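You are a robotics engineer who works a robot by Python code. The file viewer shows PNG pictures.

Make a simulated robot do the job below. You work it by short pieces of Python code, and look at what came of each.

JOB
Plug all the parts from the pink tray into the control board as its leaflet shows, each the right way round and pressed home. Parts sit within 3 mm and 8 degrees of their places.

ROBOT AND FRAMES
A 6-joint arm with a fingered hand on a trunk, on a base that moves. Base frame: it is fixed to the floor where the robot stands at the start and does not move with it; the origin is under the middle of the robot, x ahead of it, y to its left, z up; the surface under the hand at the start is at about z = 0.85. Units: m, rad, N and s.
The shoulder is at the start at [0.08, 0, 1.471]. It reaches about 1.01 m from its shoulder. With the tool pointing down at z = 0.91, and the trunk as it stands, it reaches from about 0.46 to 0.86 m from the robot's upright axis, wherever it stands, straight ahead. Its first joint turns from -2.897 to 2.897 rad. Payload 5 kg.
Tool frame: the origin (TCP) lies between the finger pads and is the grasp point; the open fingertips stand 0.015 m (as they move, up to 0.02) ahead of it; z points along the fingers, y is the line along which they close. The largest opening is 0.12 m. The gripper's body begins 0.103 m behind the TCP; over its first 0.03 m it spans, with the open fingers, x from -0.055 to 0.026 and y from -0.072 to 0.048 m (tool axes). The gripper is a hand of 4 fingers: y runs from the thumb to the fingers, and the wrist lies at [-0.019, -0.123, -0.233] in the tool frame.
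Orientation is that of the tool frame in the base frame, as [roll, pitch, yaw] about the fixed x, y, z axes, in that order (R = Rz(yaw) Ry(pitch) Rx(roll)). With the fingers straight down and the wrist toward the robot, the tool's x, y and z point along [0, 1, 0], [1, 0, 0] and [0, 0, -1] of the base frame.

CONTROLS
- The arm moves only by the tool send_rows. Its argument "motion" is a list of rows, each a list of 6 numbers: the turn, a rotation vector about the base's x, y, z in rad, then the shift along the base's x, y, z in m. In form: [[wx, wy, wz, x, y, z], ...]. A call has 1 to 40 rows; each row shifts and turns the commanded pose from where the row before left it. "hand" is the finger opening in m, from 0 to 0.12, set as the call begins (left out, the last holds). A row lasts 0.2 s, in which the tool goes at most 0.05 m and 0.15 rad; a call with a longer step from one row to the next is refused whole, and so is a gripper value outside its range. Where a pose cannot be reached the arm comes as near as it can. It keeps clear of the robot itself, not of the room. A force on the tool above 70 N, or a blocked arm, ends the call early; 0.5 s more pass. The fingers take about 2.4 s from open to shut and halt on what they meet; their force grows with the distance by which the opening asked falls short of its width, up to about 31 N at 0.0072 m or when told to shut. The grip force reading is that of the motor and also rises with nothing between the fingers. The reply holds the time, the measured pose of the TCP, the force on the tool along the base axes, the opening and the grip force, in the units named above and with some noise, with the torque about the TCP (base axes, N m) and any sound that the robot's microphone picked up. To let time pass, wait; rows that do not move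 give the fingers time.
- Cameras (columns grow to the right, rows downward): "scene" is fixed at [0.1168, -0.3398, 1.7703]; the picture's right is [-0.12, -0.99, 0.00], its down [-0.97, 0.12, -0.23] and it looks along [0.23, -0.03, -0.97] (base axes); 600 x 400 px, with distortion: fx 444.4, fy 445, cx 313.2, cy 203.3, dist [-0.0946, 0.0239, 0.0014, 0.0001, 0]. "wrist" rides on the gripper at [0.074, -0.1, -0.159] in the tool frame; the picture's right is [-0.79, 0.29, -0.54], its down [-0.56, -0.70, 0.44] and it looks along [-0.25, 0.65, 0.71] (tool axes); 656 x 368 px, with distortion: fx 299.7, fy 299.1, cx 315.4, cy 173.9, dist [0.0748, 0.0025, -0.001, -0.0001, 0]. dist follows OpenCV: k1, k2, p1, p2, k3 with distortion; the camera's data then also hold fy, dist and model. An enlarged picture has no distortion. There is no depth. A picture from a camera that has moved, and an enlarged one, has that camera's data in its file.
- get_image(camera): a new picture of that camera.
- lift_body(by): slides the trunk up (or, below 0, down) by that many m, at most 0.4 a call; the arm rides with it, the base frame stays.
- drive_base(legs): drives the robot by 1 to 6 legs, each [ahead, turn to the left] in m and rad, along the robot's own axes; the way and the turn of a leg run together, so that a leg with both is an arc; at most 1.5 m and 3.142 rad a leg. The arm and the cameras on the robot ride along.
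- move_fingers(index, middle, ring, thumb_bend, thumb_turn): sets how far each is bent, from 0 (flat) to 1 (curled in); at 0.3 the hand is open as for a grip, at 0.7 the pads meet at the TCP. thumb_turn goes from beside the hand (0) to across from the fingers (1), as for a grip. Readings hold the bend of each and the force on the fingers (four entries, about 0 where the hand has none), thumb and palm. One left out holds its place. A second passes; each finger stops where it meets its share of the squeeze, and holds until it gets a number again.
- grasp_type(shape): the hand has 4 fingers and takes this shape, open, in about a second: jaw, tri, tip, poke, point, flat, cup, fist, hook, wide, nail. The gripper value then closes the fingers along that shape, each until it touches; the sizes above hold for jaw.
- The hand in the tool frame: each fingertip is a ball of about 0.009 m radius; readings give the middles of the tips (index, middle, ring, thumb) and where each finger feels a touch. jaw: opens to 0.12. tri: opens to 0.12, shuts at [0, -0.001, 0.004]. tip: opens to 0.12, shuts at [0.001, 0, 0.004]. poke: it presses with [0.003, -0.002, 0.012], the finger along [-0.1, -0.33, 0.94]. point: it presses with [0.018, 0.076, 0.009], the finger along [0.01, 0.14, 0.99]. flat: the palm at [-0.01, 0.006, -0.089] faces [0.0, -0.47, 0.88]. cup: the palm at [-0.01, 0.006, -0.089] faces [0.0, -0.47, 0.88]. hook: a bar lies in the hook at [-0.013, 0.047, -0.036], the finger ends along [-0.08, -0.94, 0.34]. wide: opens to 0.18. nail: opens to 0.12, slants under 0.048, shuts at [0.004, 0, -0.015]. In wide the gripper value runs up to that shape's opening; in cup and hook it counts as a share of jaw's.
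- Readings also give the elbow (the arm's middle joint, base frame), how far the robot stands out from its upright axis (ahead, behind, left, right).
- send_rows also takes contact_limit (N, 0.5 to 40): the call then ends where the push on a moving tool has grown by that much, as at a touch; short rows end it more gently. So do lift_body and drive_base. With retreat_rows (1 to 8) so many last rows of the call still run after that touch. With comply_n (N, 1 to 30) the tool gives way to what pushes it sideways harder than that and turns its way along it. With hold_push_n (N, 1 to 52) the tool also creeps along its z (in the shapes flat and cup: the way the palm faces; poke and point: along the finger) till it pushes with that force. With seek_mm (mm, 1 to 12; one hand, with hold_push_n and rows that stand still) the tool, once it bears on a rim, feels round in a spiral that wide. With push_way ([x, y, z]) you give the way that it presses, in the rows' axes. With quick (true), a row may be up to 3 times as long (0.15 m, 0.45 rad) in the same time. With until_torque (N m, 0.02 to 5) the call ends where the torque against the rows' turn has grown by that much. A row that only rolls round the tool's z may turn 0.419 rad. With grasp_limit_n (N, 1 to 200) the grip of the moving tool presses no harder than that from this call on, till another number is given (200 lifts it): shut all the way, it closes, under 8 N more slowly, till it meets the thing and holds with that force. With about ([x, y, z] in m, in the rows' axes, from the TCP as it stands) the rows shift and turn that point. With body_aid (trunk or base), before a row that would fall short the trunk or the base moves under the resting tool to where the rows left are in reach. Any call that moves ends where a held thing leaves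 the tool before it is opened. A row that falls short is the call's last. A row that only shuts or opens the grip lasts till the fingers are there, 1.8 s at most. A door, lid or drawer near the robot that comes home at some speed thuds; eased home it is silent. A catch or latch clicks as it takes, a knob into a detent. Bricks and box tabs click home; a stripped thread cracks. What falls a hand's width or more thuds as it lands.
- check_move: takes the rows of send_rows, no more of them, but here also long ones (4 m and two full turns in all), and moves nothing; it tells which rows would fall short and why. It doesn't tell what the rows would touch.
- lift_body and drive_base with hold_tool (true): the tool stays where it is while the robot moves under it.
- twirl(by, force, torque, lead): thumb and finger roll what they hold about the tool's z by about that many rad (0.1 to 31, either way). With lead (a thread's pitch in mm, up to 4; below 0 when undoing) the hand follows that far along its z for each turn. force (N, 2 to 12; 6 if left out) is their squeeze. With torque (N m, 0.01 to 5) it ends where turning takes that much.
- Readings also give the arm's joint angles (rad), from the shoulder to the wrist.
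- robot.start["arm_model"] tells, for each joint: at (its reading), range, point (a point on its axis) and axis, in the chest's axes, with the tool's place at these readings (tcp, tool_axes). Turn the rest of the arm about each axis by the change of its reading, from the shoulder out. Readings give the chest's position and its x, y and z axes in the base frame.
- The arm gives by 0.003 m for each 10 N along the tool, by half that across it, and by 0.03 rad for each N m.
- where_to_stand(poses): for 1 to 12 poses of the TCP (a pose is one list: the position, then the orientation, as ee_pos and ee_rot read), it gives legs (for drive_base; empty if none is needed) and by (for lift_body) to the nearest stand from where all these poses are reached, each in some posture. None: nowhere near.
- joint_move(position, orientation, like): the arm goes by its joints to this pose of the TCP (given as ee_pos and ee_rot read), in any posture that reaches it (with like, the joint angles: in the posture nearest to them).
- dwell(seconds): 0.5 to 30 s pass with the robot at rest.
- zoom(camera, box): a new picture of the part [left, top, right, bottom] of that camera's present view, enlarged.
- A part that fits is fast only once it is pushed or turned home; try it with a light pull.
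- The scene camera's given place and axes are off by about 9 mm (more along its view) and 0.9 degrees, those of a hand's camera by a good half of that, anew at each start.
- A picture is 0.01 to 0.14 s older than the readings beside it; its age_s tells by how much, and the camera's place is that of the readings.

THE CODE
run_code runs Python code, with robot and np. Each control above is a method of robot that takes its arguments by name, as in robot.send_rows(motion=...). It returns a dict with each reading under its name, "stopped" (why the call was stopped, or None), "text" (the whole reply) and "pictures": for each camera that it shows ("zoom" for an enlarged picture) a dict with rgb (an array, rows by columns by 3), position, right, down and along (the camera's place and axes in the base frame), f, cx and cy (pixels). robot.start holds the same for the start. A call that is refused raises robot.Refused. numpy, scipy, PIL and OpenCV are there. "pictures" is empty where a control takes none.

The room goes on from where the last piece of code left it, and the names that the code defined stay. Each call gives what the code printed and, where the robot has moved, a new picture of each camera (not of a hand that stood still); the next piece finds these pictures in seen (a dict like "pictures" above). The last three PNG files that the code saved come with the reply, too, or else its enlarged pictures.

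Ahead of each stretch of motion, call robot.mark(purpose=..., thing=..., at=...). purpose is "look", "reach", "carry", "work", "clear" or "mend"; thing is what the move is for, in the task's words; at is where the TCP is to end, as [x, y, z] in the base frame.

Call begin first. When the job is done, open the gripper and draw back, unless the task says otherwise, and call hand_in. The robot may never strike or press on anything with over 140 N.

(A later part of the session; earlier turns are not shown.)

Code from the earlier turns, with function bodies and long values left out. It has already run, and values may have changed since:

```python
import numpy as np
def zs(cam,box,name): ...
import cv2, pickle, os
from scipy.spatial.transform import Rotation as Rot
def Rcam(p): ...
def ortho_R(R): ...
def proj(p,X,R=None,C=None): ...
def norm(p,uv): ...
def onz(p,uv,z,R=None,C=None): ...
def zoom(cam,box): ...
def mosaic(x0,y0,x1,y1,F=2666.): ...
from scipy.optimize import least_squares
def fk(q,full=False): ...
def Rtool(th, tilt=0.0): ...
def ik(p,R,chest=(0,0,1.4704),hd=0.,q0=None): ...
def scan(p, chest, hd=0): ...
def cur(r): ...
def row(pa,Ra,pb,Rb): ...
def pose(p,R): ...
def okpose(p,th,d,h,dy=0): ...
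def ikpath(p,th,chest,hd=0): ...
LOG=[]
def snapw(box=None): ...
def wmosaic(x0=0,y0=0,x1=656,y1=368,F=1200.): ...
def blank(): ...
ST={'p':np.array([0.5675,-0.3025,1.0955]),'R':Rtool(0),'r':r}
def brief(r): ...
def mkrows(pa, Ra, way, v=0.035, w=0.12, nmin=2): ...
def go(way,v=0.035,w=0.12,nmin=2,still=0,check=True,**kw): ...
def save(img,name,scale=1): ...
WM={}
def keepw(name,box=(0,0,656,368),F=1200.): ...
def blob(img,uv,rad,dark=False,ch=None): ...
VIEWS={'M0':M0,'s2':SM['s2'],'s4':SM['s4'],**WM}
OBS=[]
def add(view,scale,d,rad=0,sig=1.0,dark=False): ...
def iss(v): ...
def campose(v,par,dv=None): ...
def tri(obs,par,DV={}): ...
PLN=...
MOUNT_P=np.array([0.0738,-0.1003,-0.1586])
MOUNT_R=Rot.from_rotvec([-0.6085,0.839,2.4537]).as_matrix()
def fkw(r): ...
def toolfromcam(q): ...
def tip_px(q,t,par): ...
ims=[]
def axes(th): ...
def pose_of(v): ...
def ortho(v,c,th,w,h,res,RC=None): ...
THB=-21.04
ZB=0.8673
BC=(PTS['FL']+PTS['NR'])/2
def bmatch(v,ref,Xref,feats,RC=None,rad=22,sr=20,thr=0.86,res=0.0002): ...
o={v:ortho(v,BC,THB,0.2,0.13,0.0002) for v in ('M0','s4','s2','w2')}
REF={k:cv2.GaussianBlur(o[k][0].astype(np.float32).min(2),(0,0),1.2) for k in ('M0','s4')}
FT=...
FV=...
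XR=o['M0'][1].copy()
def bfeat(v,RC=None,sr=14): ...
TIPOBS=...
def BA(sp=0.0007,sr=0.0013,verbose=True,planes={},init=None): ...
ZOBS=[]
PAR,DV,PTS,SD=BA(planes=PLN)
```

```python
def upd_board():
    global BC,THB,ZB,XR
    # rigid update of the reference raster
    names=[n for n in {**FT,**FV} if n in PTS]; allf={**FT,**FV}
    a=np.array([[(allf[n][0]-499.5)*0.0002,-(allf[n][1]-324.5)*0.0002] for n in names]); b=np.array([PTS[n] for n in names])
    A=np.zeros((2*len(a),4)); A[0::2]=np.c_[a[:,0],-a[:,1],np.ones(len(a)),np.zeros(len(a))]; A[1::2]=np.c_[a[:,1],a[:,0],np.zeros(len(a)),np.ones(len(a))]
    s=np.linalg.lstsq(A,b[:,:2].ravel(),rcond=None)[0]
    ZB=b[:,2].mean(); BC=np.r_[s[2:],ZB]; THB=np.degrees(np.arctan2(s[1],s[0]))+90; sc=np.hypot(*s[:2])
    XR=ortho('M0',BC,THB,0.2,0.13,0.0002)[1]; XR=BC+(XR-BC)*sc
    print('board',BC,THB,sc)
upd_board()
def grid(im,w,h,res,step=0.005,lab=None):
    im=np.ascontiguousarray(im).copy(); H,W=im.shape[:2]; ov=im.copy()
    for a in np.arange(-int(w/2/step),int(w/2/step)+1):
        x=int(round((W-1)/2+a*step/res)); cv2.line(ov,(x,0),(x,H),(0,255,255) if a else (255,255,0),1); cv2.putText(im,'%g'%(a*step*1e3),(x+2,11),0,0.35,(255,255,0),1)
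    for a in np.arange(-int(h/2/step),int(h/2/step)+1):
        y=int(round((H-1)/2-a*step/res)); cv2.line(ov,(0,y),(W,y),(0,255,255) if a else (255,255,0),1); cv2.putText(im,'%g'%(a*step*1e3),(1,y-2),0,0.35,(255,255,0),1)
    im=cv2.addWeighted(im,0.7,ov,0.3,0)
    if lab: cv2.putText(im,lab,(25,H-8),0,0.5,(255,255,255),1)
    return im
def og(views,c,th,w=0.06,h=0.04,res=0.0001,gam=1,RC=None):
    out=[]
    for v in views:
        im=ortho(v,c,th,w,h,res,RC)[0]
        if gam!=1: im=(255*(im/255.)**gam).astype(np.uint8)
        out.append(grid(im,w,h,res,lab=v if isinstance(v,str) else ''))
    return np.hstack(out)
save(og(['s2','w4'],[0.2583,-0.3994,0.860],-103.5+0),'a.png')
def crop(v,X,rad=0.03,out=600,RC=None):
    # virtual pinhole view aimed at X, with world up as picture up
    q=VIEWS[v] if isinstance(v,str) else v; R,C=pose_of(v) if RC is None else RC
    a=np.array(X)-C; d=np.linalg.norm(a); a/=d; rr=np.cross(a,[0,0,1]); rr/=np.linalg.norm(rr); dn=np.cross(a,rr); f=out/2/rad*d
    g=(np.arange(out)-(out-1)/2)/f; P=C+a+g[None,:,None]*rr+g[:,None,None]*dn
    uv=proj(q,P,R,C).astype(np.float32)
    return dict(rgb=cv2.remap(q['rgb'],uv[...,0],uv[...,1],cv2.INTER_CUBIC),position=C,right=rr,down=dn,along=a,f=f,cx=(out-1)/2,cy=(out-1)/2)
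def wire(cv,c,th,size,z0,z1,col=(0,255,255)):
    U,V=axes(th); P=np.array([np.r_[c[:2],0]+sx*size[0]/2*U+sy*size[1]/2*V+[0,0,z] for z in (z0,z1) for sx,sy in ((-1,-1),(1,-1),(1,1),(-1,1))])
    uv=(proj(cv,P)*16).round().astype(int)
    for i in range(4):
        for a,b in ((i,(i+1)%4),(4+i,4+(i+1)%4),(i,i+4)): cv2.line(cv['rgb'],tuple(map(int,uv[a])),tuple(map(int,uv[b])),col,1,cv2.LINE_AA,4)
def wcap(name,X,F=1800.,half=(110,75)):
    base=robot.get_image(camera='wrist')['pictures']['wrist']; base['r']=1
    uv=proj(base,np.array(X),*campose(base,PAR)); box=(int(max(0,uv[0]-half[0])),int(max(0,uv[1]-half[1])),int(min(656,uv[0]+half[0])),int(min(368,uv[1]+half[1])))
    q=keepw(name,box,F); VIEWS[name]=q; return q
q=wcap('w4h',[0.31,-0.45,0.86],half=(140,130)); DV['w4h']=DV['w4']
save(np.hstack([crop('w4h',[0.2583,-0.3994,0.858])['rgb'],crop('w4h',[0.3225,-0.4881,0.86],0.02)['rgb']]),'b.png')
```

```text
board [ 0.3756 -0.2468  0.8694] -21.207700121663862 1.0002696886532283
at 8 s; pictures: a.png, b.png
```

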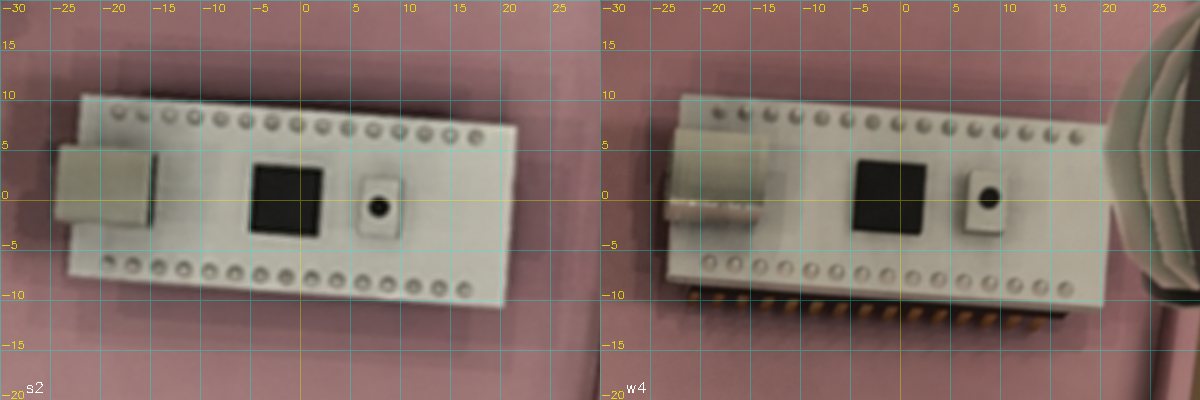

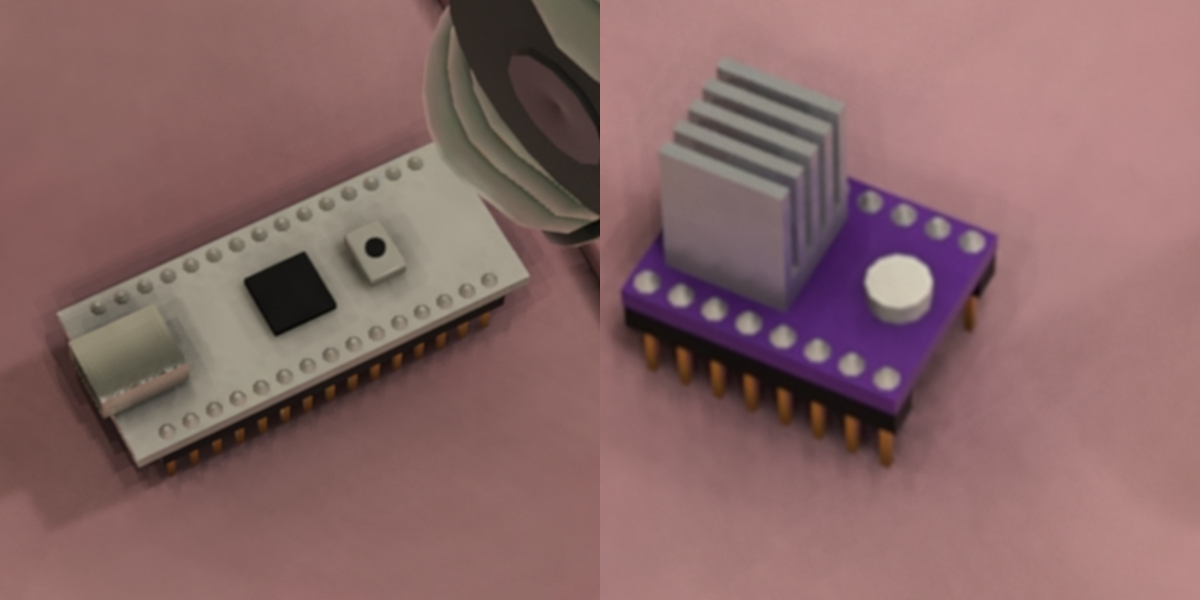

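```python
def at(c,th,u,v,z=None):
    U,V=axes(th); p=np.array(c,float)+u*1e-3*U+v*1e-3*V
    if z is not None: p[2]=z
    return p
TILT=-2.0
def RT(th): return Rtool(th-1.0,TILT)
PART={'ctl':(at([0.2583,-0.3994,0.860],-103.5,-0.8,-0.05),-107.5)}
c,th=PART['ctl']; print(c)
OFF=np.array([0.0005,0.0005,0.0])   # commanded minus mean measured pose so far
def tcp_for(c,th,zball):
    R=RT(th); return np.r_[c[:2],zball]-R@np.array([0.0003,0,0.004])+OFF
g=tcp_for(c,th,0.860)
robot.mark(purpose='reach',thing='controller',at=list(map(float,g)))
r=go([(g+[0,0,0.03],RT(th)),(g+[0,0,0.006],RT(th))],v=0.025,hand=0.030)
def creep(dz,step=0.001,lim=3,**kw):
    n=int(round(abs(dz)/step)); rows=[[0,0,0,0,0,float(dz/n)]]*n
    r=robot.send_rows(motion=rows,contact_limit=lim,**kw); ST['r']=r
    LOG.append({k:v for k,v in r.items() if k!='pictures'}); brief(r)
    if r['stopped']: ST['p']=np.r_[ST['p'][:2],r['ee_pos'][2]]
    else: ST['p']=ST['p']+[0,0,dz]
    return r
q=wcap('w5',c); save(crop('w5',c,0.035,800)['rgb'],'a.png'); save(og(['w5'],c,th),'b.png')
print(r['text'])
```

```text
[ 0.2591 -0.3995  0.86  ]
t 9.4 p [ 0.2597 -0.3987  0.8716] th -108.50 z [-0.0129 -0.0353 -0.9993] F [0.0, 0.1, -0.1] M [0.0, 0.02, -0.02] open 0.0294 grip 0.0 stop None
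clock: 9.4
ee_pos: [0.2597, -0.3987, 0.8716]
ee_rot: [3.104, 0.001, -0.323]
contact_force: [0.0, 0.1, -0.1]
moment: [0.0, 0.02, -0.02]
opening: 0.0294
grip_force: 0.0
shape: tip
bend: [0.59, 0.93, 0.95, 0.6, 1.0]
finger forces: [0.0, 0.0, 0.1, 0.0, 0.1, 0.0]
fingertips: [[0.0002, 0.0244, 0.0052], [-0.0107, -0.0042, -0.0548], [-0.0327, -0.0074, -0.0652], [0.0002, -0.0245, 0.0032]]
joint angles: [0.759, 0.026, 0.0, 1.761, -0.611, -1.477, 1.096]
elbow: [0.0375, -0.035, 1.0659]
joints allow a turn about the tool's z of: [0.873, -2.967]
trunk travel left (down, up): [-0.75, 0.09]
robot x, y, heading: [-0.0816, 0.0007, 0.001]
stands out: [0.468, 0.296, 0.338, 0.454]
chest position: [-0.0802, 0.0001, 1.4704]
chest axes: [[1.0, 0.0, -0.0001], [0.0, 1.0, 0.0], [0.0001, 0.0, 1.0]]
at 9 s; pictures: scene, wrist, a.png, b.png
```

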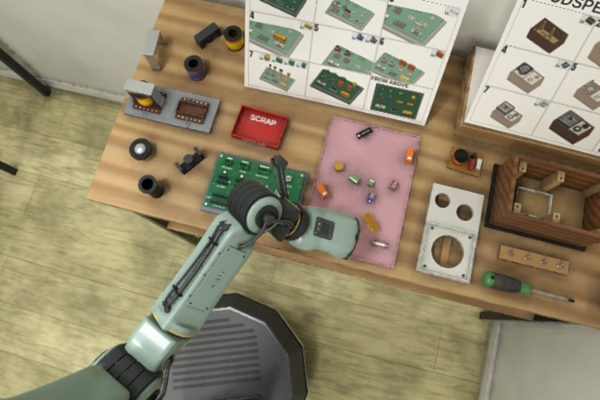

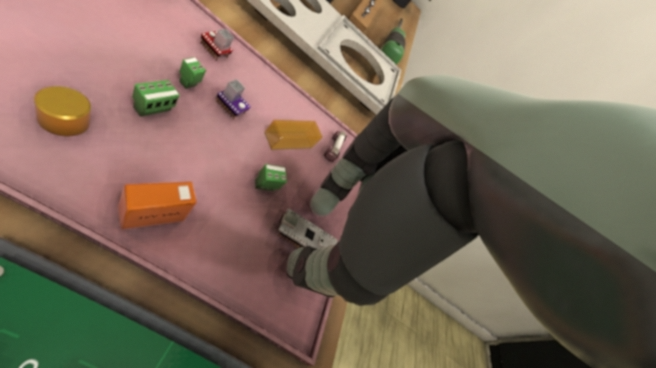

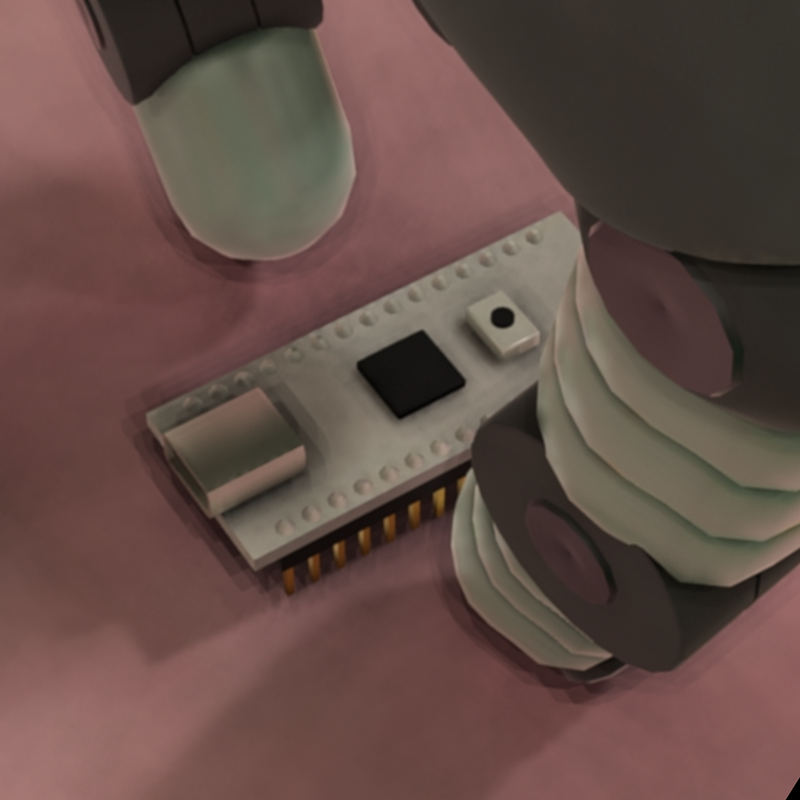

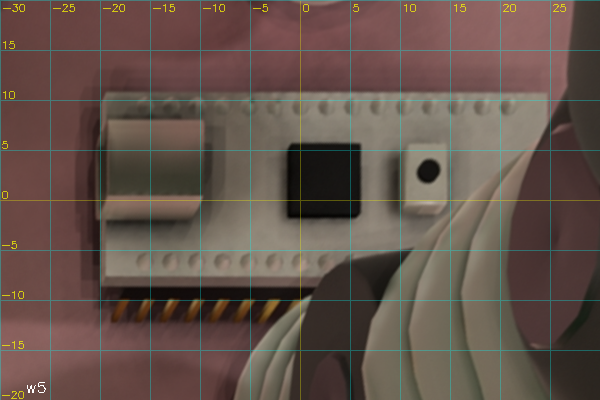

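```python
print(ST['p'],toolfromcam(WM['w5'])[0],fkw(ST['r'])[0])
q=keepw('w5f',(0,0,400,368)); VIEWS['w5f']=q
def predobs(v,items,RC=None,show=True):
    R,C=pose_of(v) if RC is None else RC; out={}
    for n,(rad,dark) in items.items():
        uv=proj(VIEWS[v],PTS[n],R,C); img=VIEWS[v]['rgb']; u,w=map(int,uv)
        s=18; win=cv2.GaussianBlur(img[w-s:w+s+1,u-s:u+s+1].astype(np.float32),(0,0),4)
        g=-win.max(2) if dark else win.min(2); j,i=np.unravel_index(g.argmax(),g.shape)
        b,a=blob(img,(u-s+i,w-s+j),rad,dark); out[n]=b; print(n,uv.round(1),b.round(1),a)
    return out
m=predobs('w5f',dict(rel1=(45,False),ppot=(25,False),chip=(45,True)))
save(q['rgb'],'a.png')
```

```text
[ 0.2593 -0.3988  0.87  ] [ 0.2585 -0.399   0.8724] [ 0.2592 -0.3986  0.8711]
rel1 [643.3 749.7] [657.5 749.6] 1989
ppot [873.5 406.8] [884.1 403.7] 368
chip [1138.7  917.7] [1152.5  917.6] 1424
at 9 s; pictures: a.png
```

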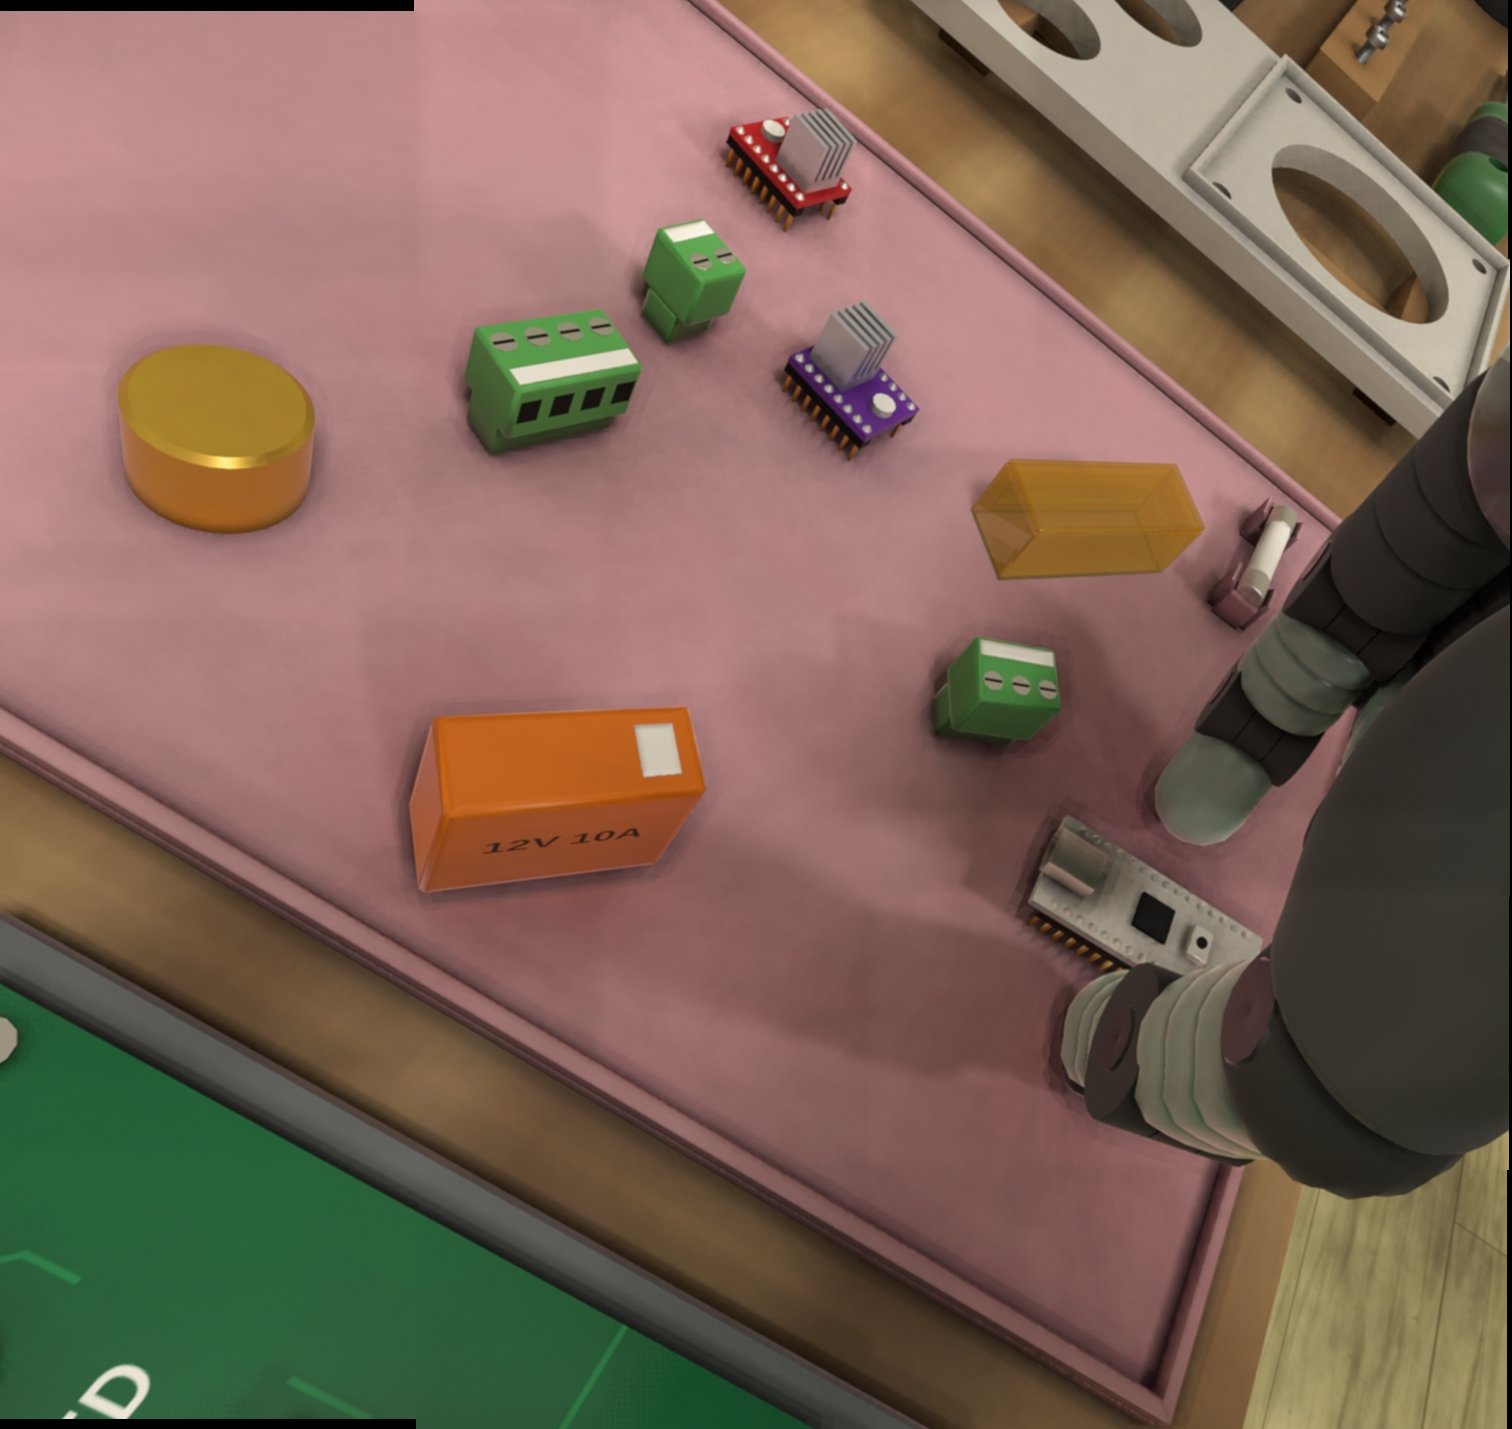

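```python
def fuse(q,cmd=None,off=np.array([-0.0005,-0.0006,0.0005])):
    if 'raw' not in q: q['raw']={k:q[k].copy() for k in ('position','right','down','along')}
    L=[toolfromcam(q['raw']),cur(q['r']),fkw(q['r'])]
    p=np.mean([a for a,b in L],0); R=Rot.from_matrix(np.array([b for a,b in L])).mean().as_matrix()
    if cmd is not None: p=0.6*p+0.4*(np.array(cmd)+off)
    Rc=R@MOUNT_R; q.update(position=p+R@MOUNT_P,right=Rc[:,0],down=Rc[:,1],along=Rc[:,2]); return q
for n,cmd in [('w0',None),('w1',None),('w2',(0.385,-0.335,0.99)),('w3',(0.315,-0.368,0.965)),('w4',(0.255,-0.396,0.935)),('w4h',(0.255,-0.396,0.935)),('w5',ST['p']),('w5f',ST['p'])]: fuse(WM[n],cmd)
for n,uv in m.items(): OBS.append(('w5f',n,uv,0.8))
add('w5f',1,dict(btn=(1202,943),rpot=(772,129),tNL=(1170,1424)),sig=1.5)
add('w5f',1,dict(bf1=(1294,95),bf2=(1479,266)),sig=1.5); add('w4',.6,dict(bf1=(748,148),bf2=(847,242),bf0=(691,206)),sig=1.5); add('s4',1,dict(bf0=(1467,776)),sig=1)
add('w5f',1,dict(p3a=(993,680),p3c=(1047,689),p4a=(503,342),p4d=(601,326),p2a=(701,261),p2b=(725,256)),sig=1.5)
add('w4',.6,dict(p3a=(510,475),p3c=(539,479),p4a=(289,305),p4d=(336,296),p2a=(394,260),p2b=(406,257)),sig=2)
add('s2',1,dict(p3a=(934,697),p3c=(941,724),p4a=(981,461),p4d=(1016,485),p2a=(1087,506),p2b=(1100,512)),sig=1.)
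DV={}
PLN['plug']=lambda n:n in('p3a','p3c','p4a','p4d','p2a','p2b')
PAR,DV,PTS,SD=BA(sp=0.0005,sr=0.0009,planes=PLN); upd_board()
for n in PTS:
    if not n.startswith('b_'): print(n,PTS[n],SD[n])
DV['w5']=DV['w5f']; DV['w4h']=DV['w4']
def toolof(v,RC=None):
    R,C=pose_of(v) if RC is None else RC; d=PAR[6:12]
    Cc=MOUNT_P+MOUNT_R@d[3:6]; Rc=MOUNT_R@Rot.from_rotvec(d[:3]).as_matrix(); Rt=R@Rc.T
    return C-Rt@Cc,Rt
print(toolof('w5')[0],ST['p'])
save(og(['s2','w5'],c,th),'a.png')
```

```text
cost 17.972871856464337 199
scene [ 0.0065 -0.0007 -0.0002  0.0014  0.0002 -0.009 ] [0.0029 0.0028 0.0021 0.0025 0.0026 0.0025]
wrist [ 0.0028 -0.0037 -0.0013  0.0008  0.0047 -0.004 ] [0.002  0.0025 0.0016 0.0007 0.0005 0.0008]
M0 31 rms 0.41 [0. 0. 0. 0. 0. 0.] []
s2 15 rms 0.80 [0. 0. 0. 0. 0. 0.] []
s4 14 rms 0.20 [0. 0. 0. 0. 0. 0.] []
w0 7 rms 1.13 [ 0.1 -0.1  0.1  0.1  0.2  0. ] []
w1 12 rms 0.96 [-0.5  0.3 -0.1 -0.2 -0.4 -0.4] []
w2 35 rms 0.43 [ 0.1 -0.2  0.2  0.   0.2 -0. ] []
w3 23 rms 0.55 [ 0.1 -0.2  0.2  0.3  0.1  0.4] []
w4 18 rms 0.97 [ 0.   0.  -0.2 -0.7  0.1  0.2] []
w5f 14 rms 0.58 [-0.1 -0.  -0.1  0.3 -0.2 -0.2] []
board [ 0.376  -0.246   0.8718] -21.27213787904134 0.9963117399611384
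FL [ 0.4599 -0.182   0.8727] [0.0006 0.0005 0.0014]
FR [ 0.3946 -0.35    0.8727] [0.0004 0.0007 0.0014]
NR [ 0.2919 -0.3101  0.8727] [0.0004 0.0005 0.0014]
T2a [ 0.5503 -0.1376  0.8669] [0.0008 0.0006 0.0017]
T2b [ 0.5539 -0.1282  0.8669] [0.0008 0.0006 0.0017]
T2c [ 0.5913 -0.1536  0.8669] [0.0009 0.0007 0.0017]
bf0 [ 0.2483 -0.6065  0.8722] [0.001  0.0015 0.0015]
bf1 [ 0.2184 -0.6828  0.8718] [0.0021 0.0047 0.0026]
bf2 [ 0.1399 -0.6576  0.8699] [0.003  0.0045 0.0027]
btn [ 0.251  -0.3951  0.865 ] [0.0007 0.0008 0.0014]
ca [ 0.7097 -0.027   0.9134] [0.0021 0.0018 0.0031]
capX [ 0.4199 -0.188   0.8789] [0.0006 0.0005 0.0018]
capY [ 0.4062 -0.2234  0.8789] [0.0006 0.0004 0.0018]
cb [ 0.7712 -0.0437  0.914 ] [0.003  0.0021 0.0039]
cc [ 0.7645 -0.0684  0.9144] [0.0033 0.0021 0.0044]
cd [ 0.7019 -0.0525  0.915 ] [0.0021 0.0017 0.0033]
chip [ 0.2601 -0.3981  0.8634] [0.0006 0.0007 0.0013]
dotP [ 0.3852 -0.2304  0.8718] [0.0004 0.0004 0.0014]
dotR [ 0.3991 -0.1949  0.8718] [0.0005 0.0004 0.0014]
lf [ 0.63   -0.2439  0.8535] [0.0012 0.0009 0.0022]
p2a [ 0.3601 -0.4909  0.8731] [0.0006 0.0011 0.0013]
p2b [ 0.357  -0.4949  0.8731] [0.0006 0.0011 0.0013]
p3a [ 0.2982 -0.4274  0.8731] [0.0006 0.0009 0.0013]
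p3c [ 0.2883 -0.4291  0.8731] [0.0006 0.0009 0.0013]
p4a [ 0.3812 -0.4561  0.8731] [0.0006 0.001  0.0013]
p4d [ 0.3705 -0.467   0.8731] [0.0006 0.001  0.0013]
ppot [ 0.3227 -0.4863  0.8643] [0.0006 0.001  0.0013]
rel1 [ 0.3462 -0.3924  0.884 ] [0.0004 0.0007 0.0013]
rel2 [ 0.4016 -0.5824  0.884 ] [0.0008 0.0014 0.0013]
rom [ 0.4738 -0.4858  0.8614] [0.0007 0.0012 0.0015]
rpot [ 0.3562 -0.5482  0.8635] [0.0007 0.0014 0.0015]
sc1 [ 0.5784 -0.236   0.8661] [0.0009 0.0007 0.002 ]
sc2 [ 0.5341 -0.3361  0.8661] [0.001  0.0009 0.0022]
sc4 [ 0.5086 -0.2051  0.8686] [0.0009 0.0006 0.0022]
tFL [ 0.5311 -0.434   0.8552] [0.0011 0.0012 0.002 ]
tFR [ 0.4563 -0.6237  0.8564] [0.0012 0.0018 0.0021]
tNL [ 0.2512 -0.325   0.8562] [0.0006 0.0006 0.0014]
[ 0.2593 -0.3992  0.871 ] [ 0.2593 -0.3988  0.87  ]
at 9 s; pictures: a.png
```

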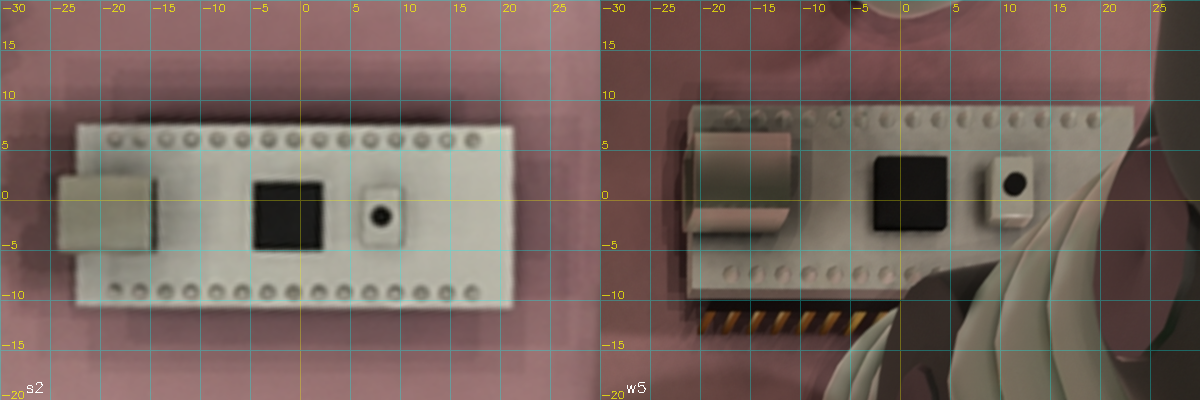

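```python
c=at(c,th,-0.2,-1.5,0.8628); PART['ctl']=(c,th)
OFF=np.array([0.0003,0.0005,-0.0005])
g=tcp_for(c,th,0.8628); print(g,ST['p'])
def sink(target,step=0.0008,lim=3,nxy=2,Rn=None,**kw):
    d=np.array(target)-ST['p']; n=max(nxy,int(round(abs(d[2])/step)))
    w=np.zeros(3) if Rn is None else Rot.from_matrix(Rn@ST['R'].T).as_rotvec()
    rows=[[float(x) for x in (*(w/nxy*(i<nxy)),d[0]/nxy*(i<nxy),d[1]/nxy*(i<nxy),d[2]/n)] for i in range(n)]
    r=robot.send_rows(motion=rows,contact_limit=lim,**kw); ST['r']=r
    LOG.append({k:v for k,v in r.items() if k!='pictures'}); brief(r)
    if Rn is not None: ST['R']=Rn
    if r['stopped']: ST['p']=np.r_[target[:2],(r['ee_pos'][2]+fkw(r)[0][2])/2+OFF[2]]
    else: ST['p']=np.array(target,float)
    return r
r=sink(g-[0,0,0.003],lim=2.5); print(r['text']); print(fkw(r)[0])
q=wcap('w6',c); fuse(q); print(toolfromcam(q['raw'])[0]); save(crop('w6',c,0.035,800)['rgb'],'a.png')
```

```text
[ 0.2598 -0.3974  0.8663] [ 0.2593 -0.3988  0.87  ]
t 10.6 p [ 0.2583 -0.3982  0.8715] th -108.51 z [-0.0107 -0.0318 -0.9994] F [-0.2, -0.1, 0.3] M [0.05, -0.03, 0.01] open 0.0288 grip 0.1 stop stopped in row 4: the force on the tool changed by as much as was asked; the commanded pose now lies on the row's line, as far along as the tool got
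clock: 10.6
ee_pos: [0.2583, -0.3982, 0.8715]
ee_rot: [3.108, 0.0, -0.323]
contact_force: [-0.2, -0.1, 0.3]
moment: [0.05, -0.03, 0.01]
opening: 0.0288
grip_force: 0.1
shape: tip
bend: [0.59, 0.93, 0.95, 0.6, 1.0]
finger forces: [0.0, 0.1, 0.0, 0.0, 0.4, 0.0]
fingertips: [[0.0002, 0.0244, 0.0052], [-0.0107, -0.0042, -0.0548], [-0.0327, -0.0074, -0.0652], [-0.0002, -0.0254, 0.0037]]
touch: [-, -, -, [0.0043, -0.0287, 0.016]]
joint angles: [0.759, 0.024, 0.0, 1.761, -0.609, -1.477, 1.096]
elbow: [0.0375, -0.035, 1.0659]
joints allow a turn about the tool's z of: [0.873, -2.967]
trunk travel left (down, up): [-0.75, 0.09]
robot x, y, heading: [-0.0816, 0.0007, 0.001]
stands out: [0.467, 0.296, 0.338, 0.453]
chest position: [-0.0804, 0.0001, 1.4704]
chest axes: [[1.0, 0.0, 0.0001], [0.0, 1.0, 0.0], [-0.0001, 0.0, 1.0]]
stopped in row 4: the force on the tool changed by as much as was asked; the commanded pose now lies on the row's line, as far along as the tool got
[ 0.2586 -0.3974  0.8701]
[ 0.2592 -0.3993  0.8704]
at 11 s; pictures: scene, wrist, a.png
```

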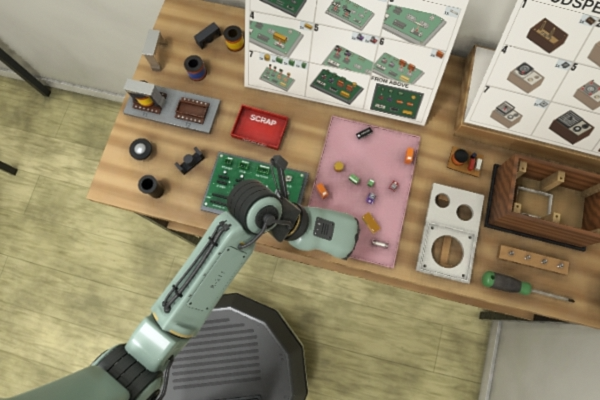

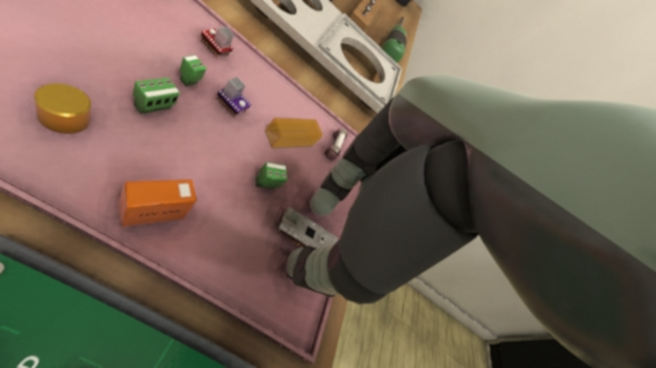

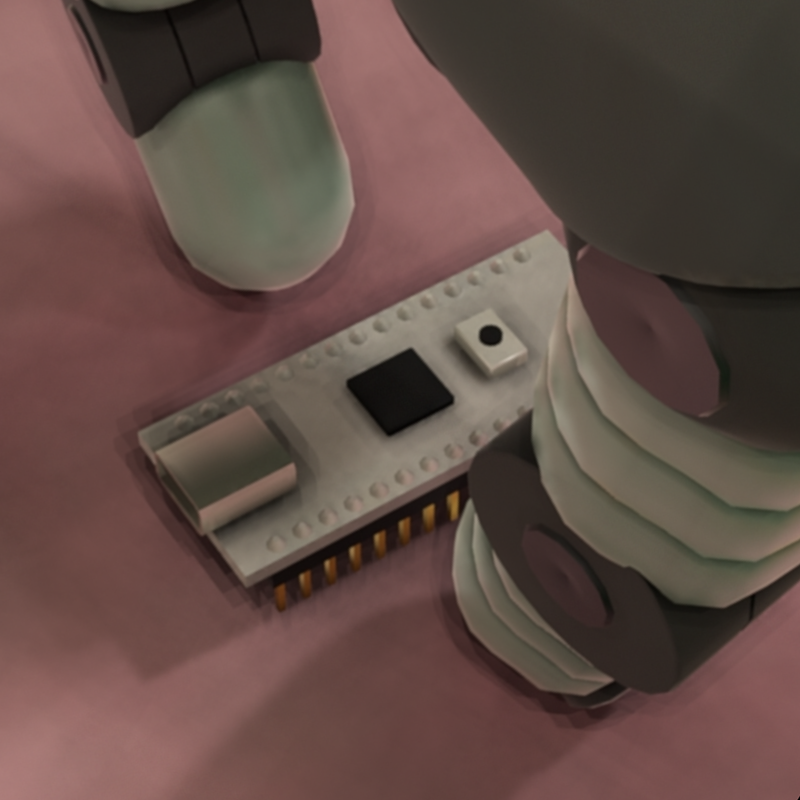

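```python
def grip(hand,n=1,**kw):
    r=robot.send_rows(motion=[[0]*6]*n,hand=hand,**kw); ST['r']=r; LOG.append({k:v for k,v in r.items() if k!='pictures'}); brief(r)
    print('tips',r['fingertips'][0],r['fingertips'][3],'ff',r['finger forces'],'touch',r.get('touch')); return r
r=grip(0.0,grasp_limit_n=14)
q=wcap('w7',c); fuse(q); save(crop('w7',c,0.035,800)['rgb'],'a.png'); print(r['text'])
```

```text
t 12.1 p [ 0.2598 -0.3987  0.8722] th -108.51 z [-0.0107 -0.0318 -0.9994] F [-0.4, 1.5, 4.5] M [-0.02, 0.0, 0.0] open 0.0114 grip 4.9 stop None
tips [0.0021, 0.0127, 0.005] [0.0003, -0.016, 0.003] ff [5.5, 0.0, 0.0, 0.0, 4.7, 0.0] touch [[0.0014, 0.0082, 0.0085], None, None, [0.001, -0.0097, 0.0085]]
clock: 12.1
ee_pos: [0.2598, -0.3987, 0.8722]
ee_rot: [3.108, 0.0, -0.323]
contact_force: [-0.4, 1.5, 4.5]
mean force: [0.03, 0.13, 1.78]
moment: [-0.02, 0.0, 0.0]
opening: 0.0114
grip_force: 4.9
shape: tip
bend: [0.67, 0.97, 0.99, 0.66, 1.0]
finger forces: [5.5, 0.0, 0.0, 0.0, 4.7, 0.0]
fingertips: [[0.0021, 0.0127, 0.005], [-0.0107, -0.0051, -0.0629], [-0.0331, -0.0081, -0.0717], [0.0003, -0.016, 0.003]]
touch: [[0.0014, 0.0082, 0.0085], -, -, [0.001, -0.0097, 0.0085]]
joint angles: [0.759, 0.026, 0.0, 1.765, -0.611, -1.478, 1.096]
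elbow: [0.0375, -0.035, 1.0659]
joints allow a turn about the tool's z of: [0.873, -2.967]
trunk travel left (down, up): [-0.75, 0.09]
robot x, y, heading: [-0.0816, 0.0007, 0.001]
stands out: [0.468, 0.296, 0.338, 0.447]
chest position: [-0.0797, 0.0002, 1.4705]
chest axes: [[1.0, 0.0, 0.0002], [0.0, 1.0, -0.0003], [-0.0002, 0.0003, 1.0]]
at 12 s; pictures: scene, wrist, a.png
```

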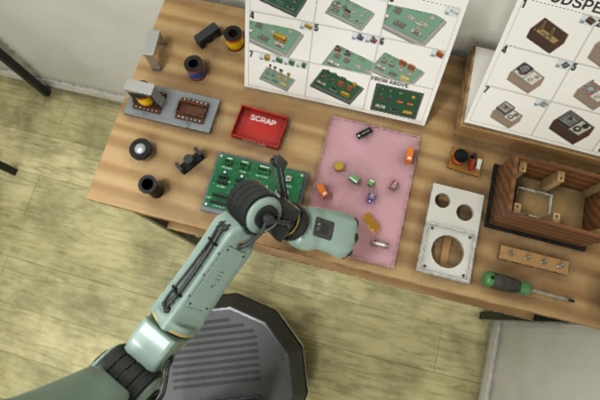

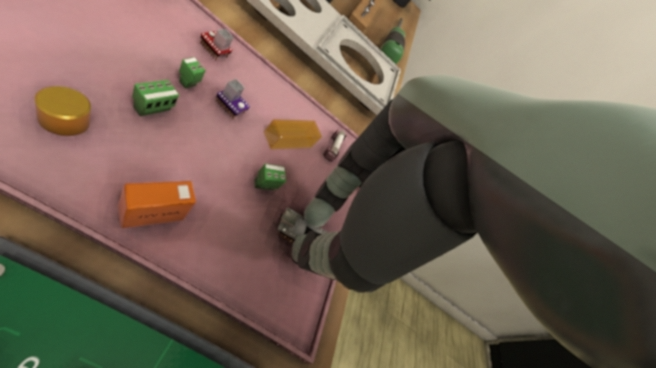

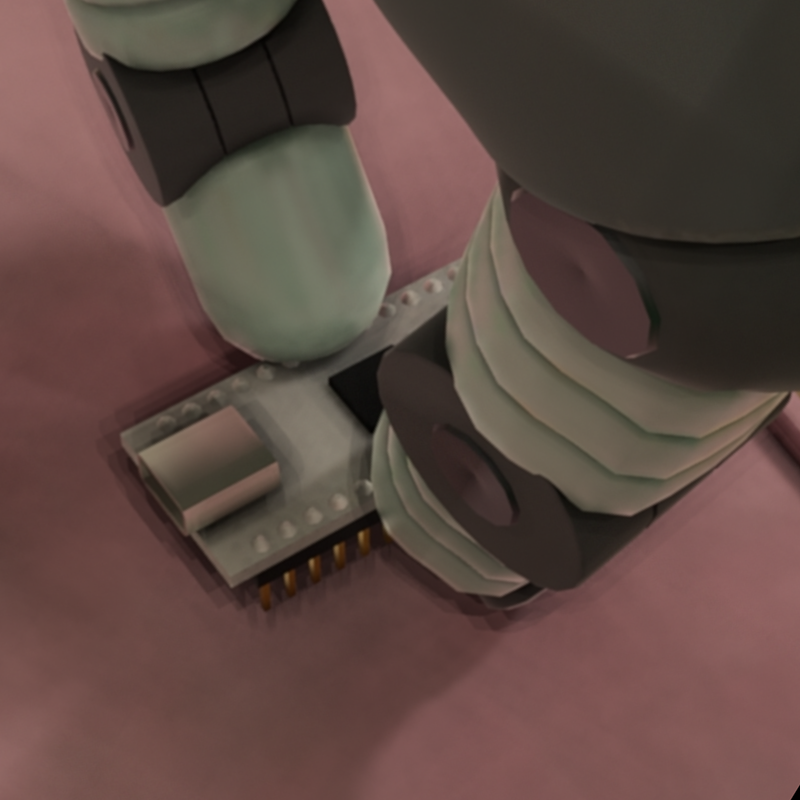

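```python
def locate(v,obs,sp=0.0006,sr=0.001,show=True):
    # obs: list of (X,uv,sigma)
    q=VIEWS[v]; X=np.array([o[0] for o in obs]); uv=np.array([o[1] for o in obs]); sg=np.array([o[2] for o in obs])
    arm=q['position']-toolfromcam(q)[0]
    def f(d):
        R,C=campose(v,PAR,d); return np.r_[((proj(q,X,R,C)-uv)/sg[:,None]).ravel(),d[:3]/sr,(d[3:]-np.cross(d[:3],arm))/sp]
    s=least_squares(f,np.zeros(6),x_scale=0.001,loss='soft_l1',f_scale=2); DV[v]=s.x
    e=s.fun[:-6].reshape(-1,2)*sg[:,None]
    if show: print(v,'n',len(obs),'rms %.2f'%np.sqrt((e**2).sum(1).mean()),'d',(s.x*1e3).round(1),'tool',toolof(v)[0])
def track(va,vb,pts,rad=0.004,out=64,sr=24):
    # match patches of horizontal surface around known points from view va into view vb
    res=[]
    for X in pts:
        r_=2*rad/out; A=ortho(va,X,0,2*rad,2*rad,r_)[0]; B,XB=ortho(vb,X,0,2*rad+2*sr*r_,2*rad+2*sr*r_,r_)
        if A.std()<3 or B.std()<3: continue
        m=cv2.matchTemplate(B,A,cv2.TM_CCOEFF_NORMED); j,i=np.unravel_index(m.argmax(),m.shape)
        if m[j,i]<0.8 or not(0<i<m.shape[1]-1 and 0<j<m.shape[0]-1): continue
        dx=(m[j,i-1]-m[j,i+1])/(2*(m[j,i-1]-2*m[j,i]+m[j,i+1])); dy=(m[j-1,i]-m[j+1,i])/(2*(m[j-1,i]-2*m[j,i]+m[j+1,i]))
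        U,V=axes(0); Y=np.array(X)+(i+dx-sr)*r_*U-(j+dy-sr)*r_*V
        res.append((np.array(X),proj(VIEWS[vb],Y,*pose_of(vb)),1.0))
    return res
q=keepw('w7f',(0,0,400,368)); VIEWS['w7f']=q; fuse(q)
tp=[PTS[n] for n in ('rel1','ppot','rpot','p3a','p3c','p4a','p4d','p2a','tNL')]
locate('w7f',track('w5f','w7f',tp)); DV['w7']=DV['w7f']
locate('w6',track('w5f','w6',tp+[PTS['chip'],PTS['btn']]))
print(toolof('w5f')[0])
save(np.vstack([og(['w5','w6'],c,th),og(['w7','s2'],c,th)]),'a.png')
cv=crop('w7',c,0.03,900); P,R=toolof('w7')
for t in (ST['r']['fingertips'][0],ST['r']['fingertips'][3]):
    X=P+R@np.array(t); print(X); uv=proj(cv,X); cv2.circle(cv['rgb'],tuple(map(int,uv)),int(0.00885/np.linalg.norm(X-cv['position'])*cv['f']),(255,0,0),1)
wire(cv,c,th,(0.0435,0.018),0.8535,0.8626); save(cv['rgb'],'b.png')
```

```text
w7f n 9 rms 1.45 d [-0.   0.7  1.3 -0.7  0.3 -1.3] tool [ 0.259  -0.3988  0.8715]
w6 n 4 rms 0.29 d [ 0.1  0.1  0.2  0.4  0.1 -0.4] tool [ 0.2591 -0.3982  0.8702]
[ 0.2593 -0.3992  0.871 ]
[ 0.2569 -0.4116  0.867 ]
[ 0.2643 -0.3838  0.868 ]
at 12 s; pictures: a.png, b.png
```

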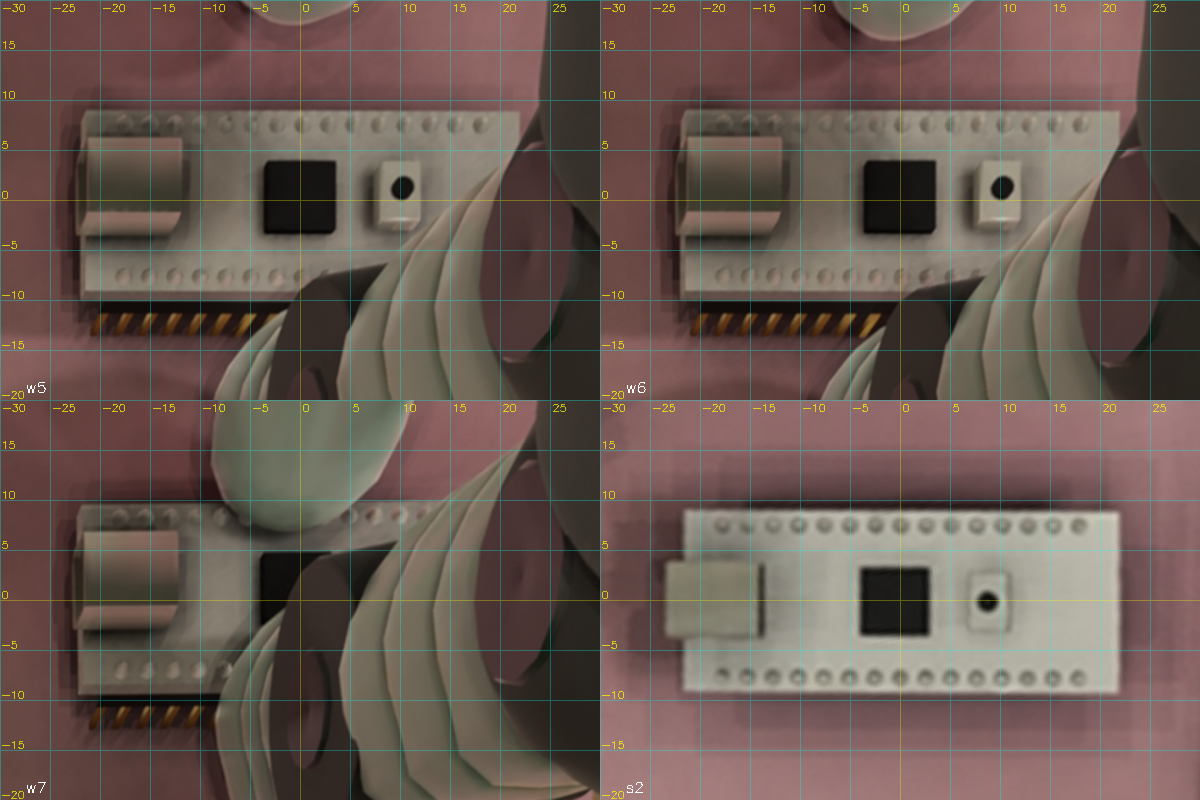

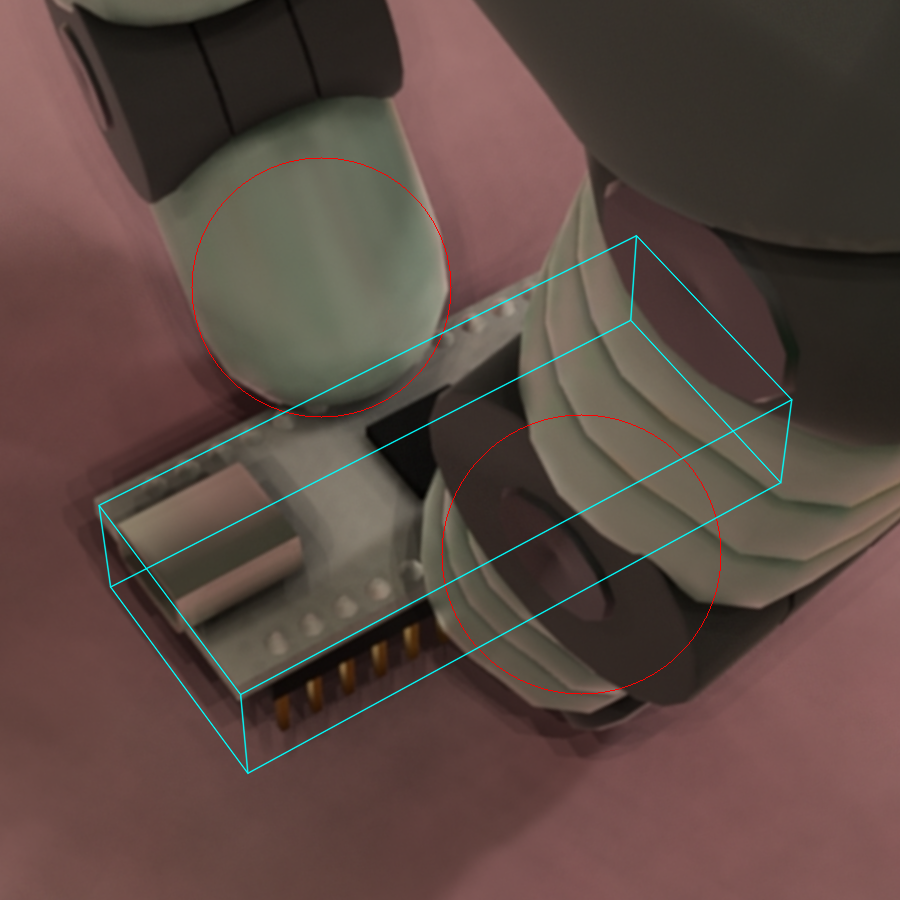

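```python
ST['p']=np.r_[g[:2],0.8697]
robot.mark(purpose='carry',thing='controller',at=[0.356,-0.175,0.886])
def rel(rows,**kw):
    rows=[[float(x) for x in r_] for r_ in rows]
    r=robot.send_rows(motion=rows,**kw); ST['r']=r; LOG.append({k:v for k,v in r.items() if k!='pictures'}); brief(r)
    print('tips',r['fingertips'][0],r['fingertips'][3],'ff',r['finger forces'],'touch',r.get('touch'),'meanF',r.get('mean force'), 'sound',r.get('sound'))
    if not r['stopped']:
        for r_ in rows: ST['p']=ST['p']+r_[3:]; ST['R']=Rot.from_rotvec(r_[:3]).as_matrix()@ST['R']
    return r
r=rel([[0,0,0,0,0,0.001]]*4+[[0]*6]*3)
q=wcap('w8',c); fuse(q); save(crop('w8',c,0.035,800)['rgb'],'a.png')
```

```text
t 14.0 p [ 0.2595 -0.3985  0.8764] th -108.51 z [-0.0107 -0.0318 -0.9994] F [-1.1, 0.3, 2.4] M [0.03, -0.01, -0.03] open 0.0043 grip 12.2 stop None
tips [0.0023, 0.0071, 0.0036] [0.0008, -0.0089, 0.002] ff [6.6, 0.0, 0.0, 0.0, 6.7, 0.0] touch [[-0.0011, 0.0057, 0.0099], None, None, [-0.0032, -0.0063, 0.0098]] meanF [-0.48, -0.16, 3.1] sound None
at 14 s; pictures: scene, wrist, a.png
```

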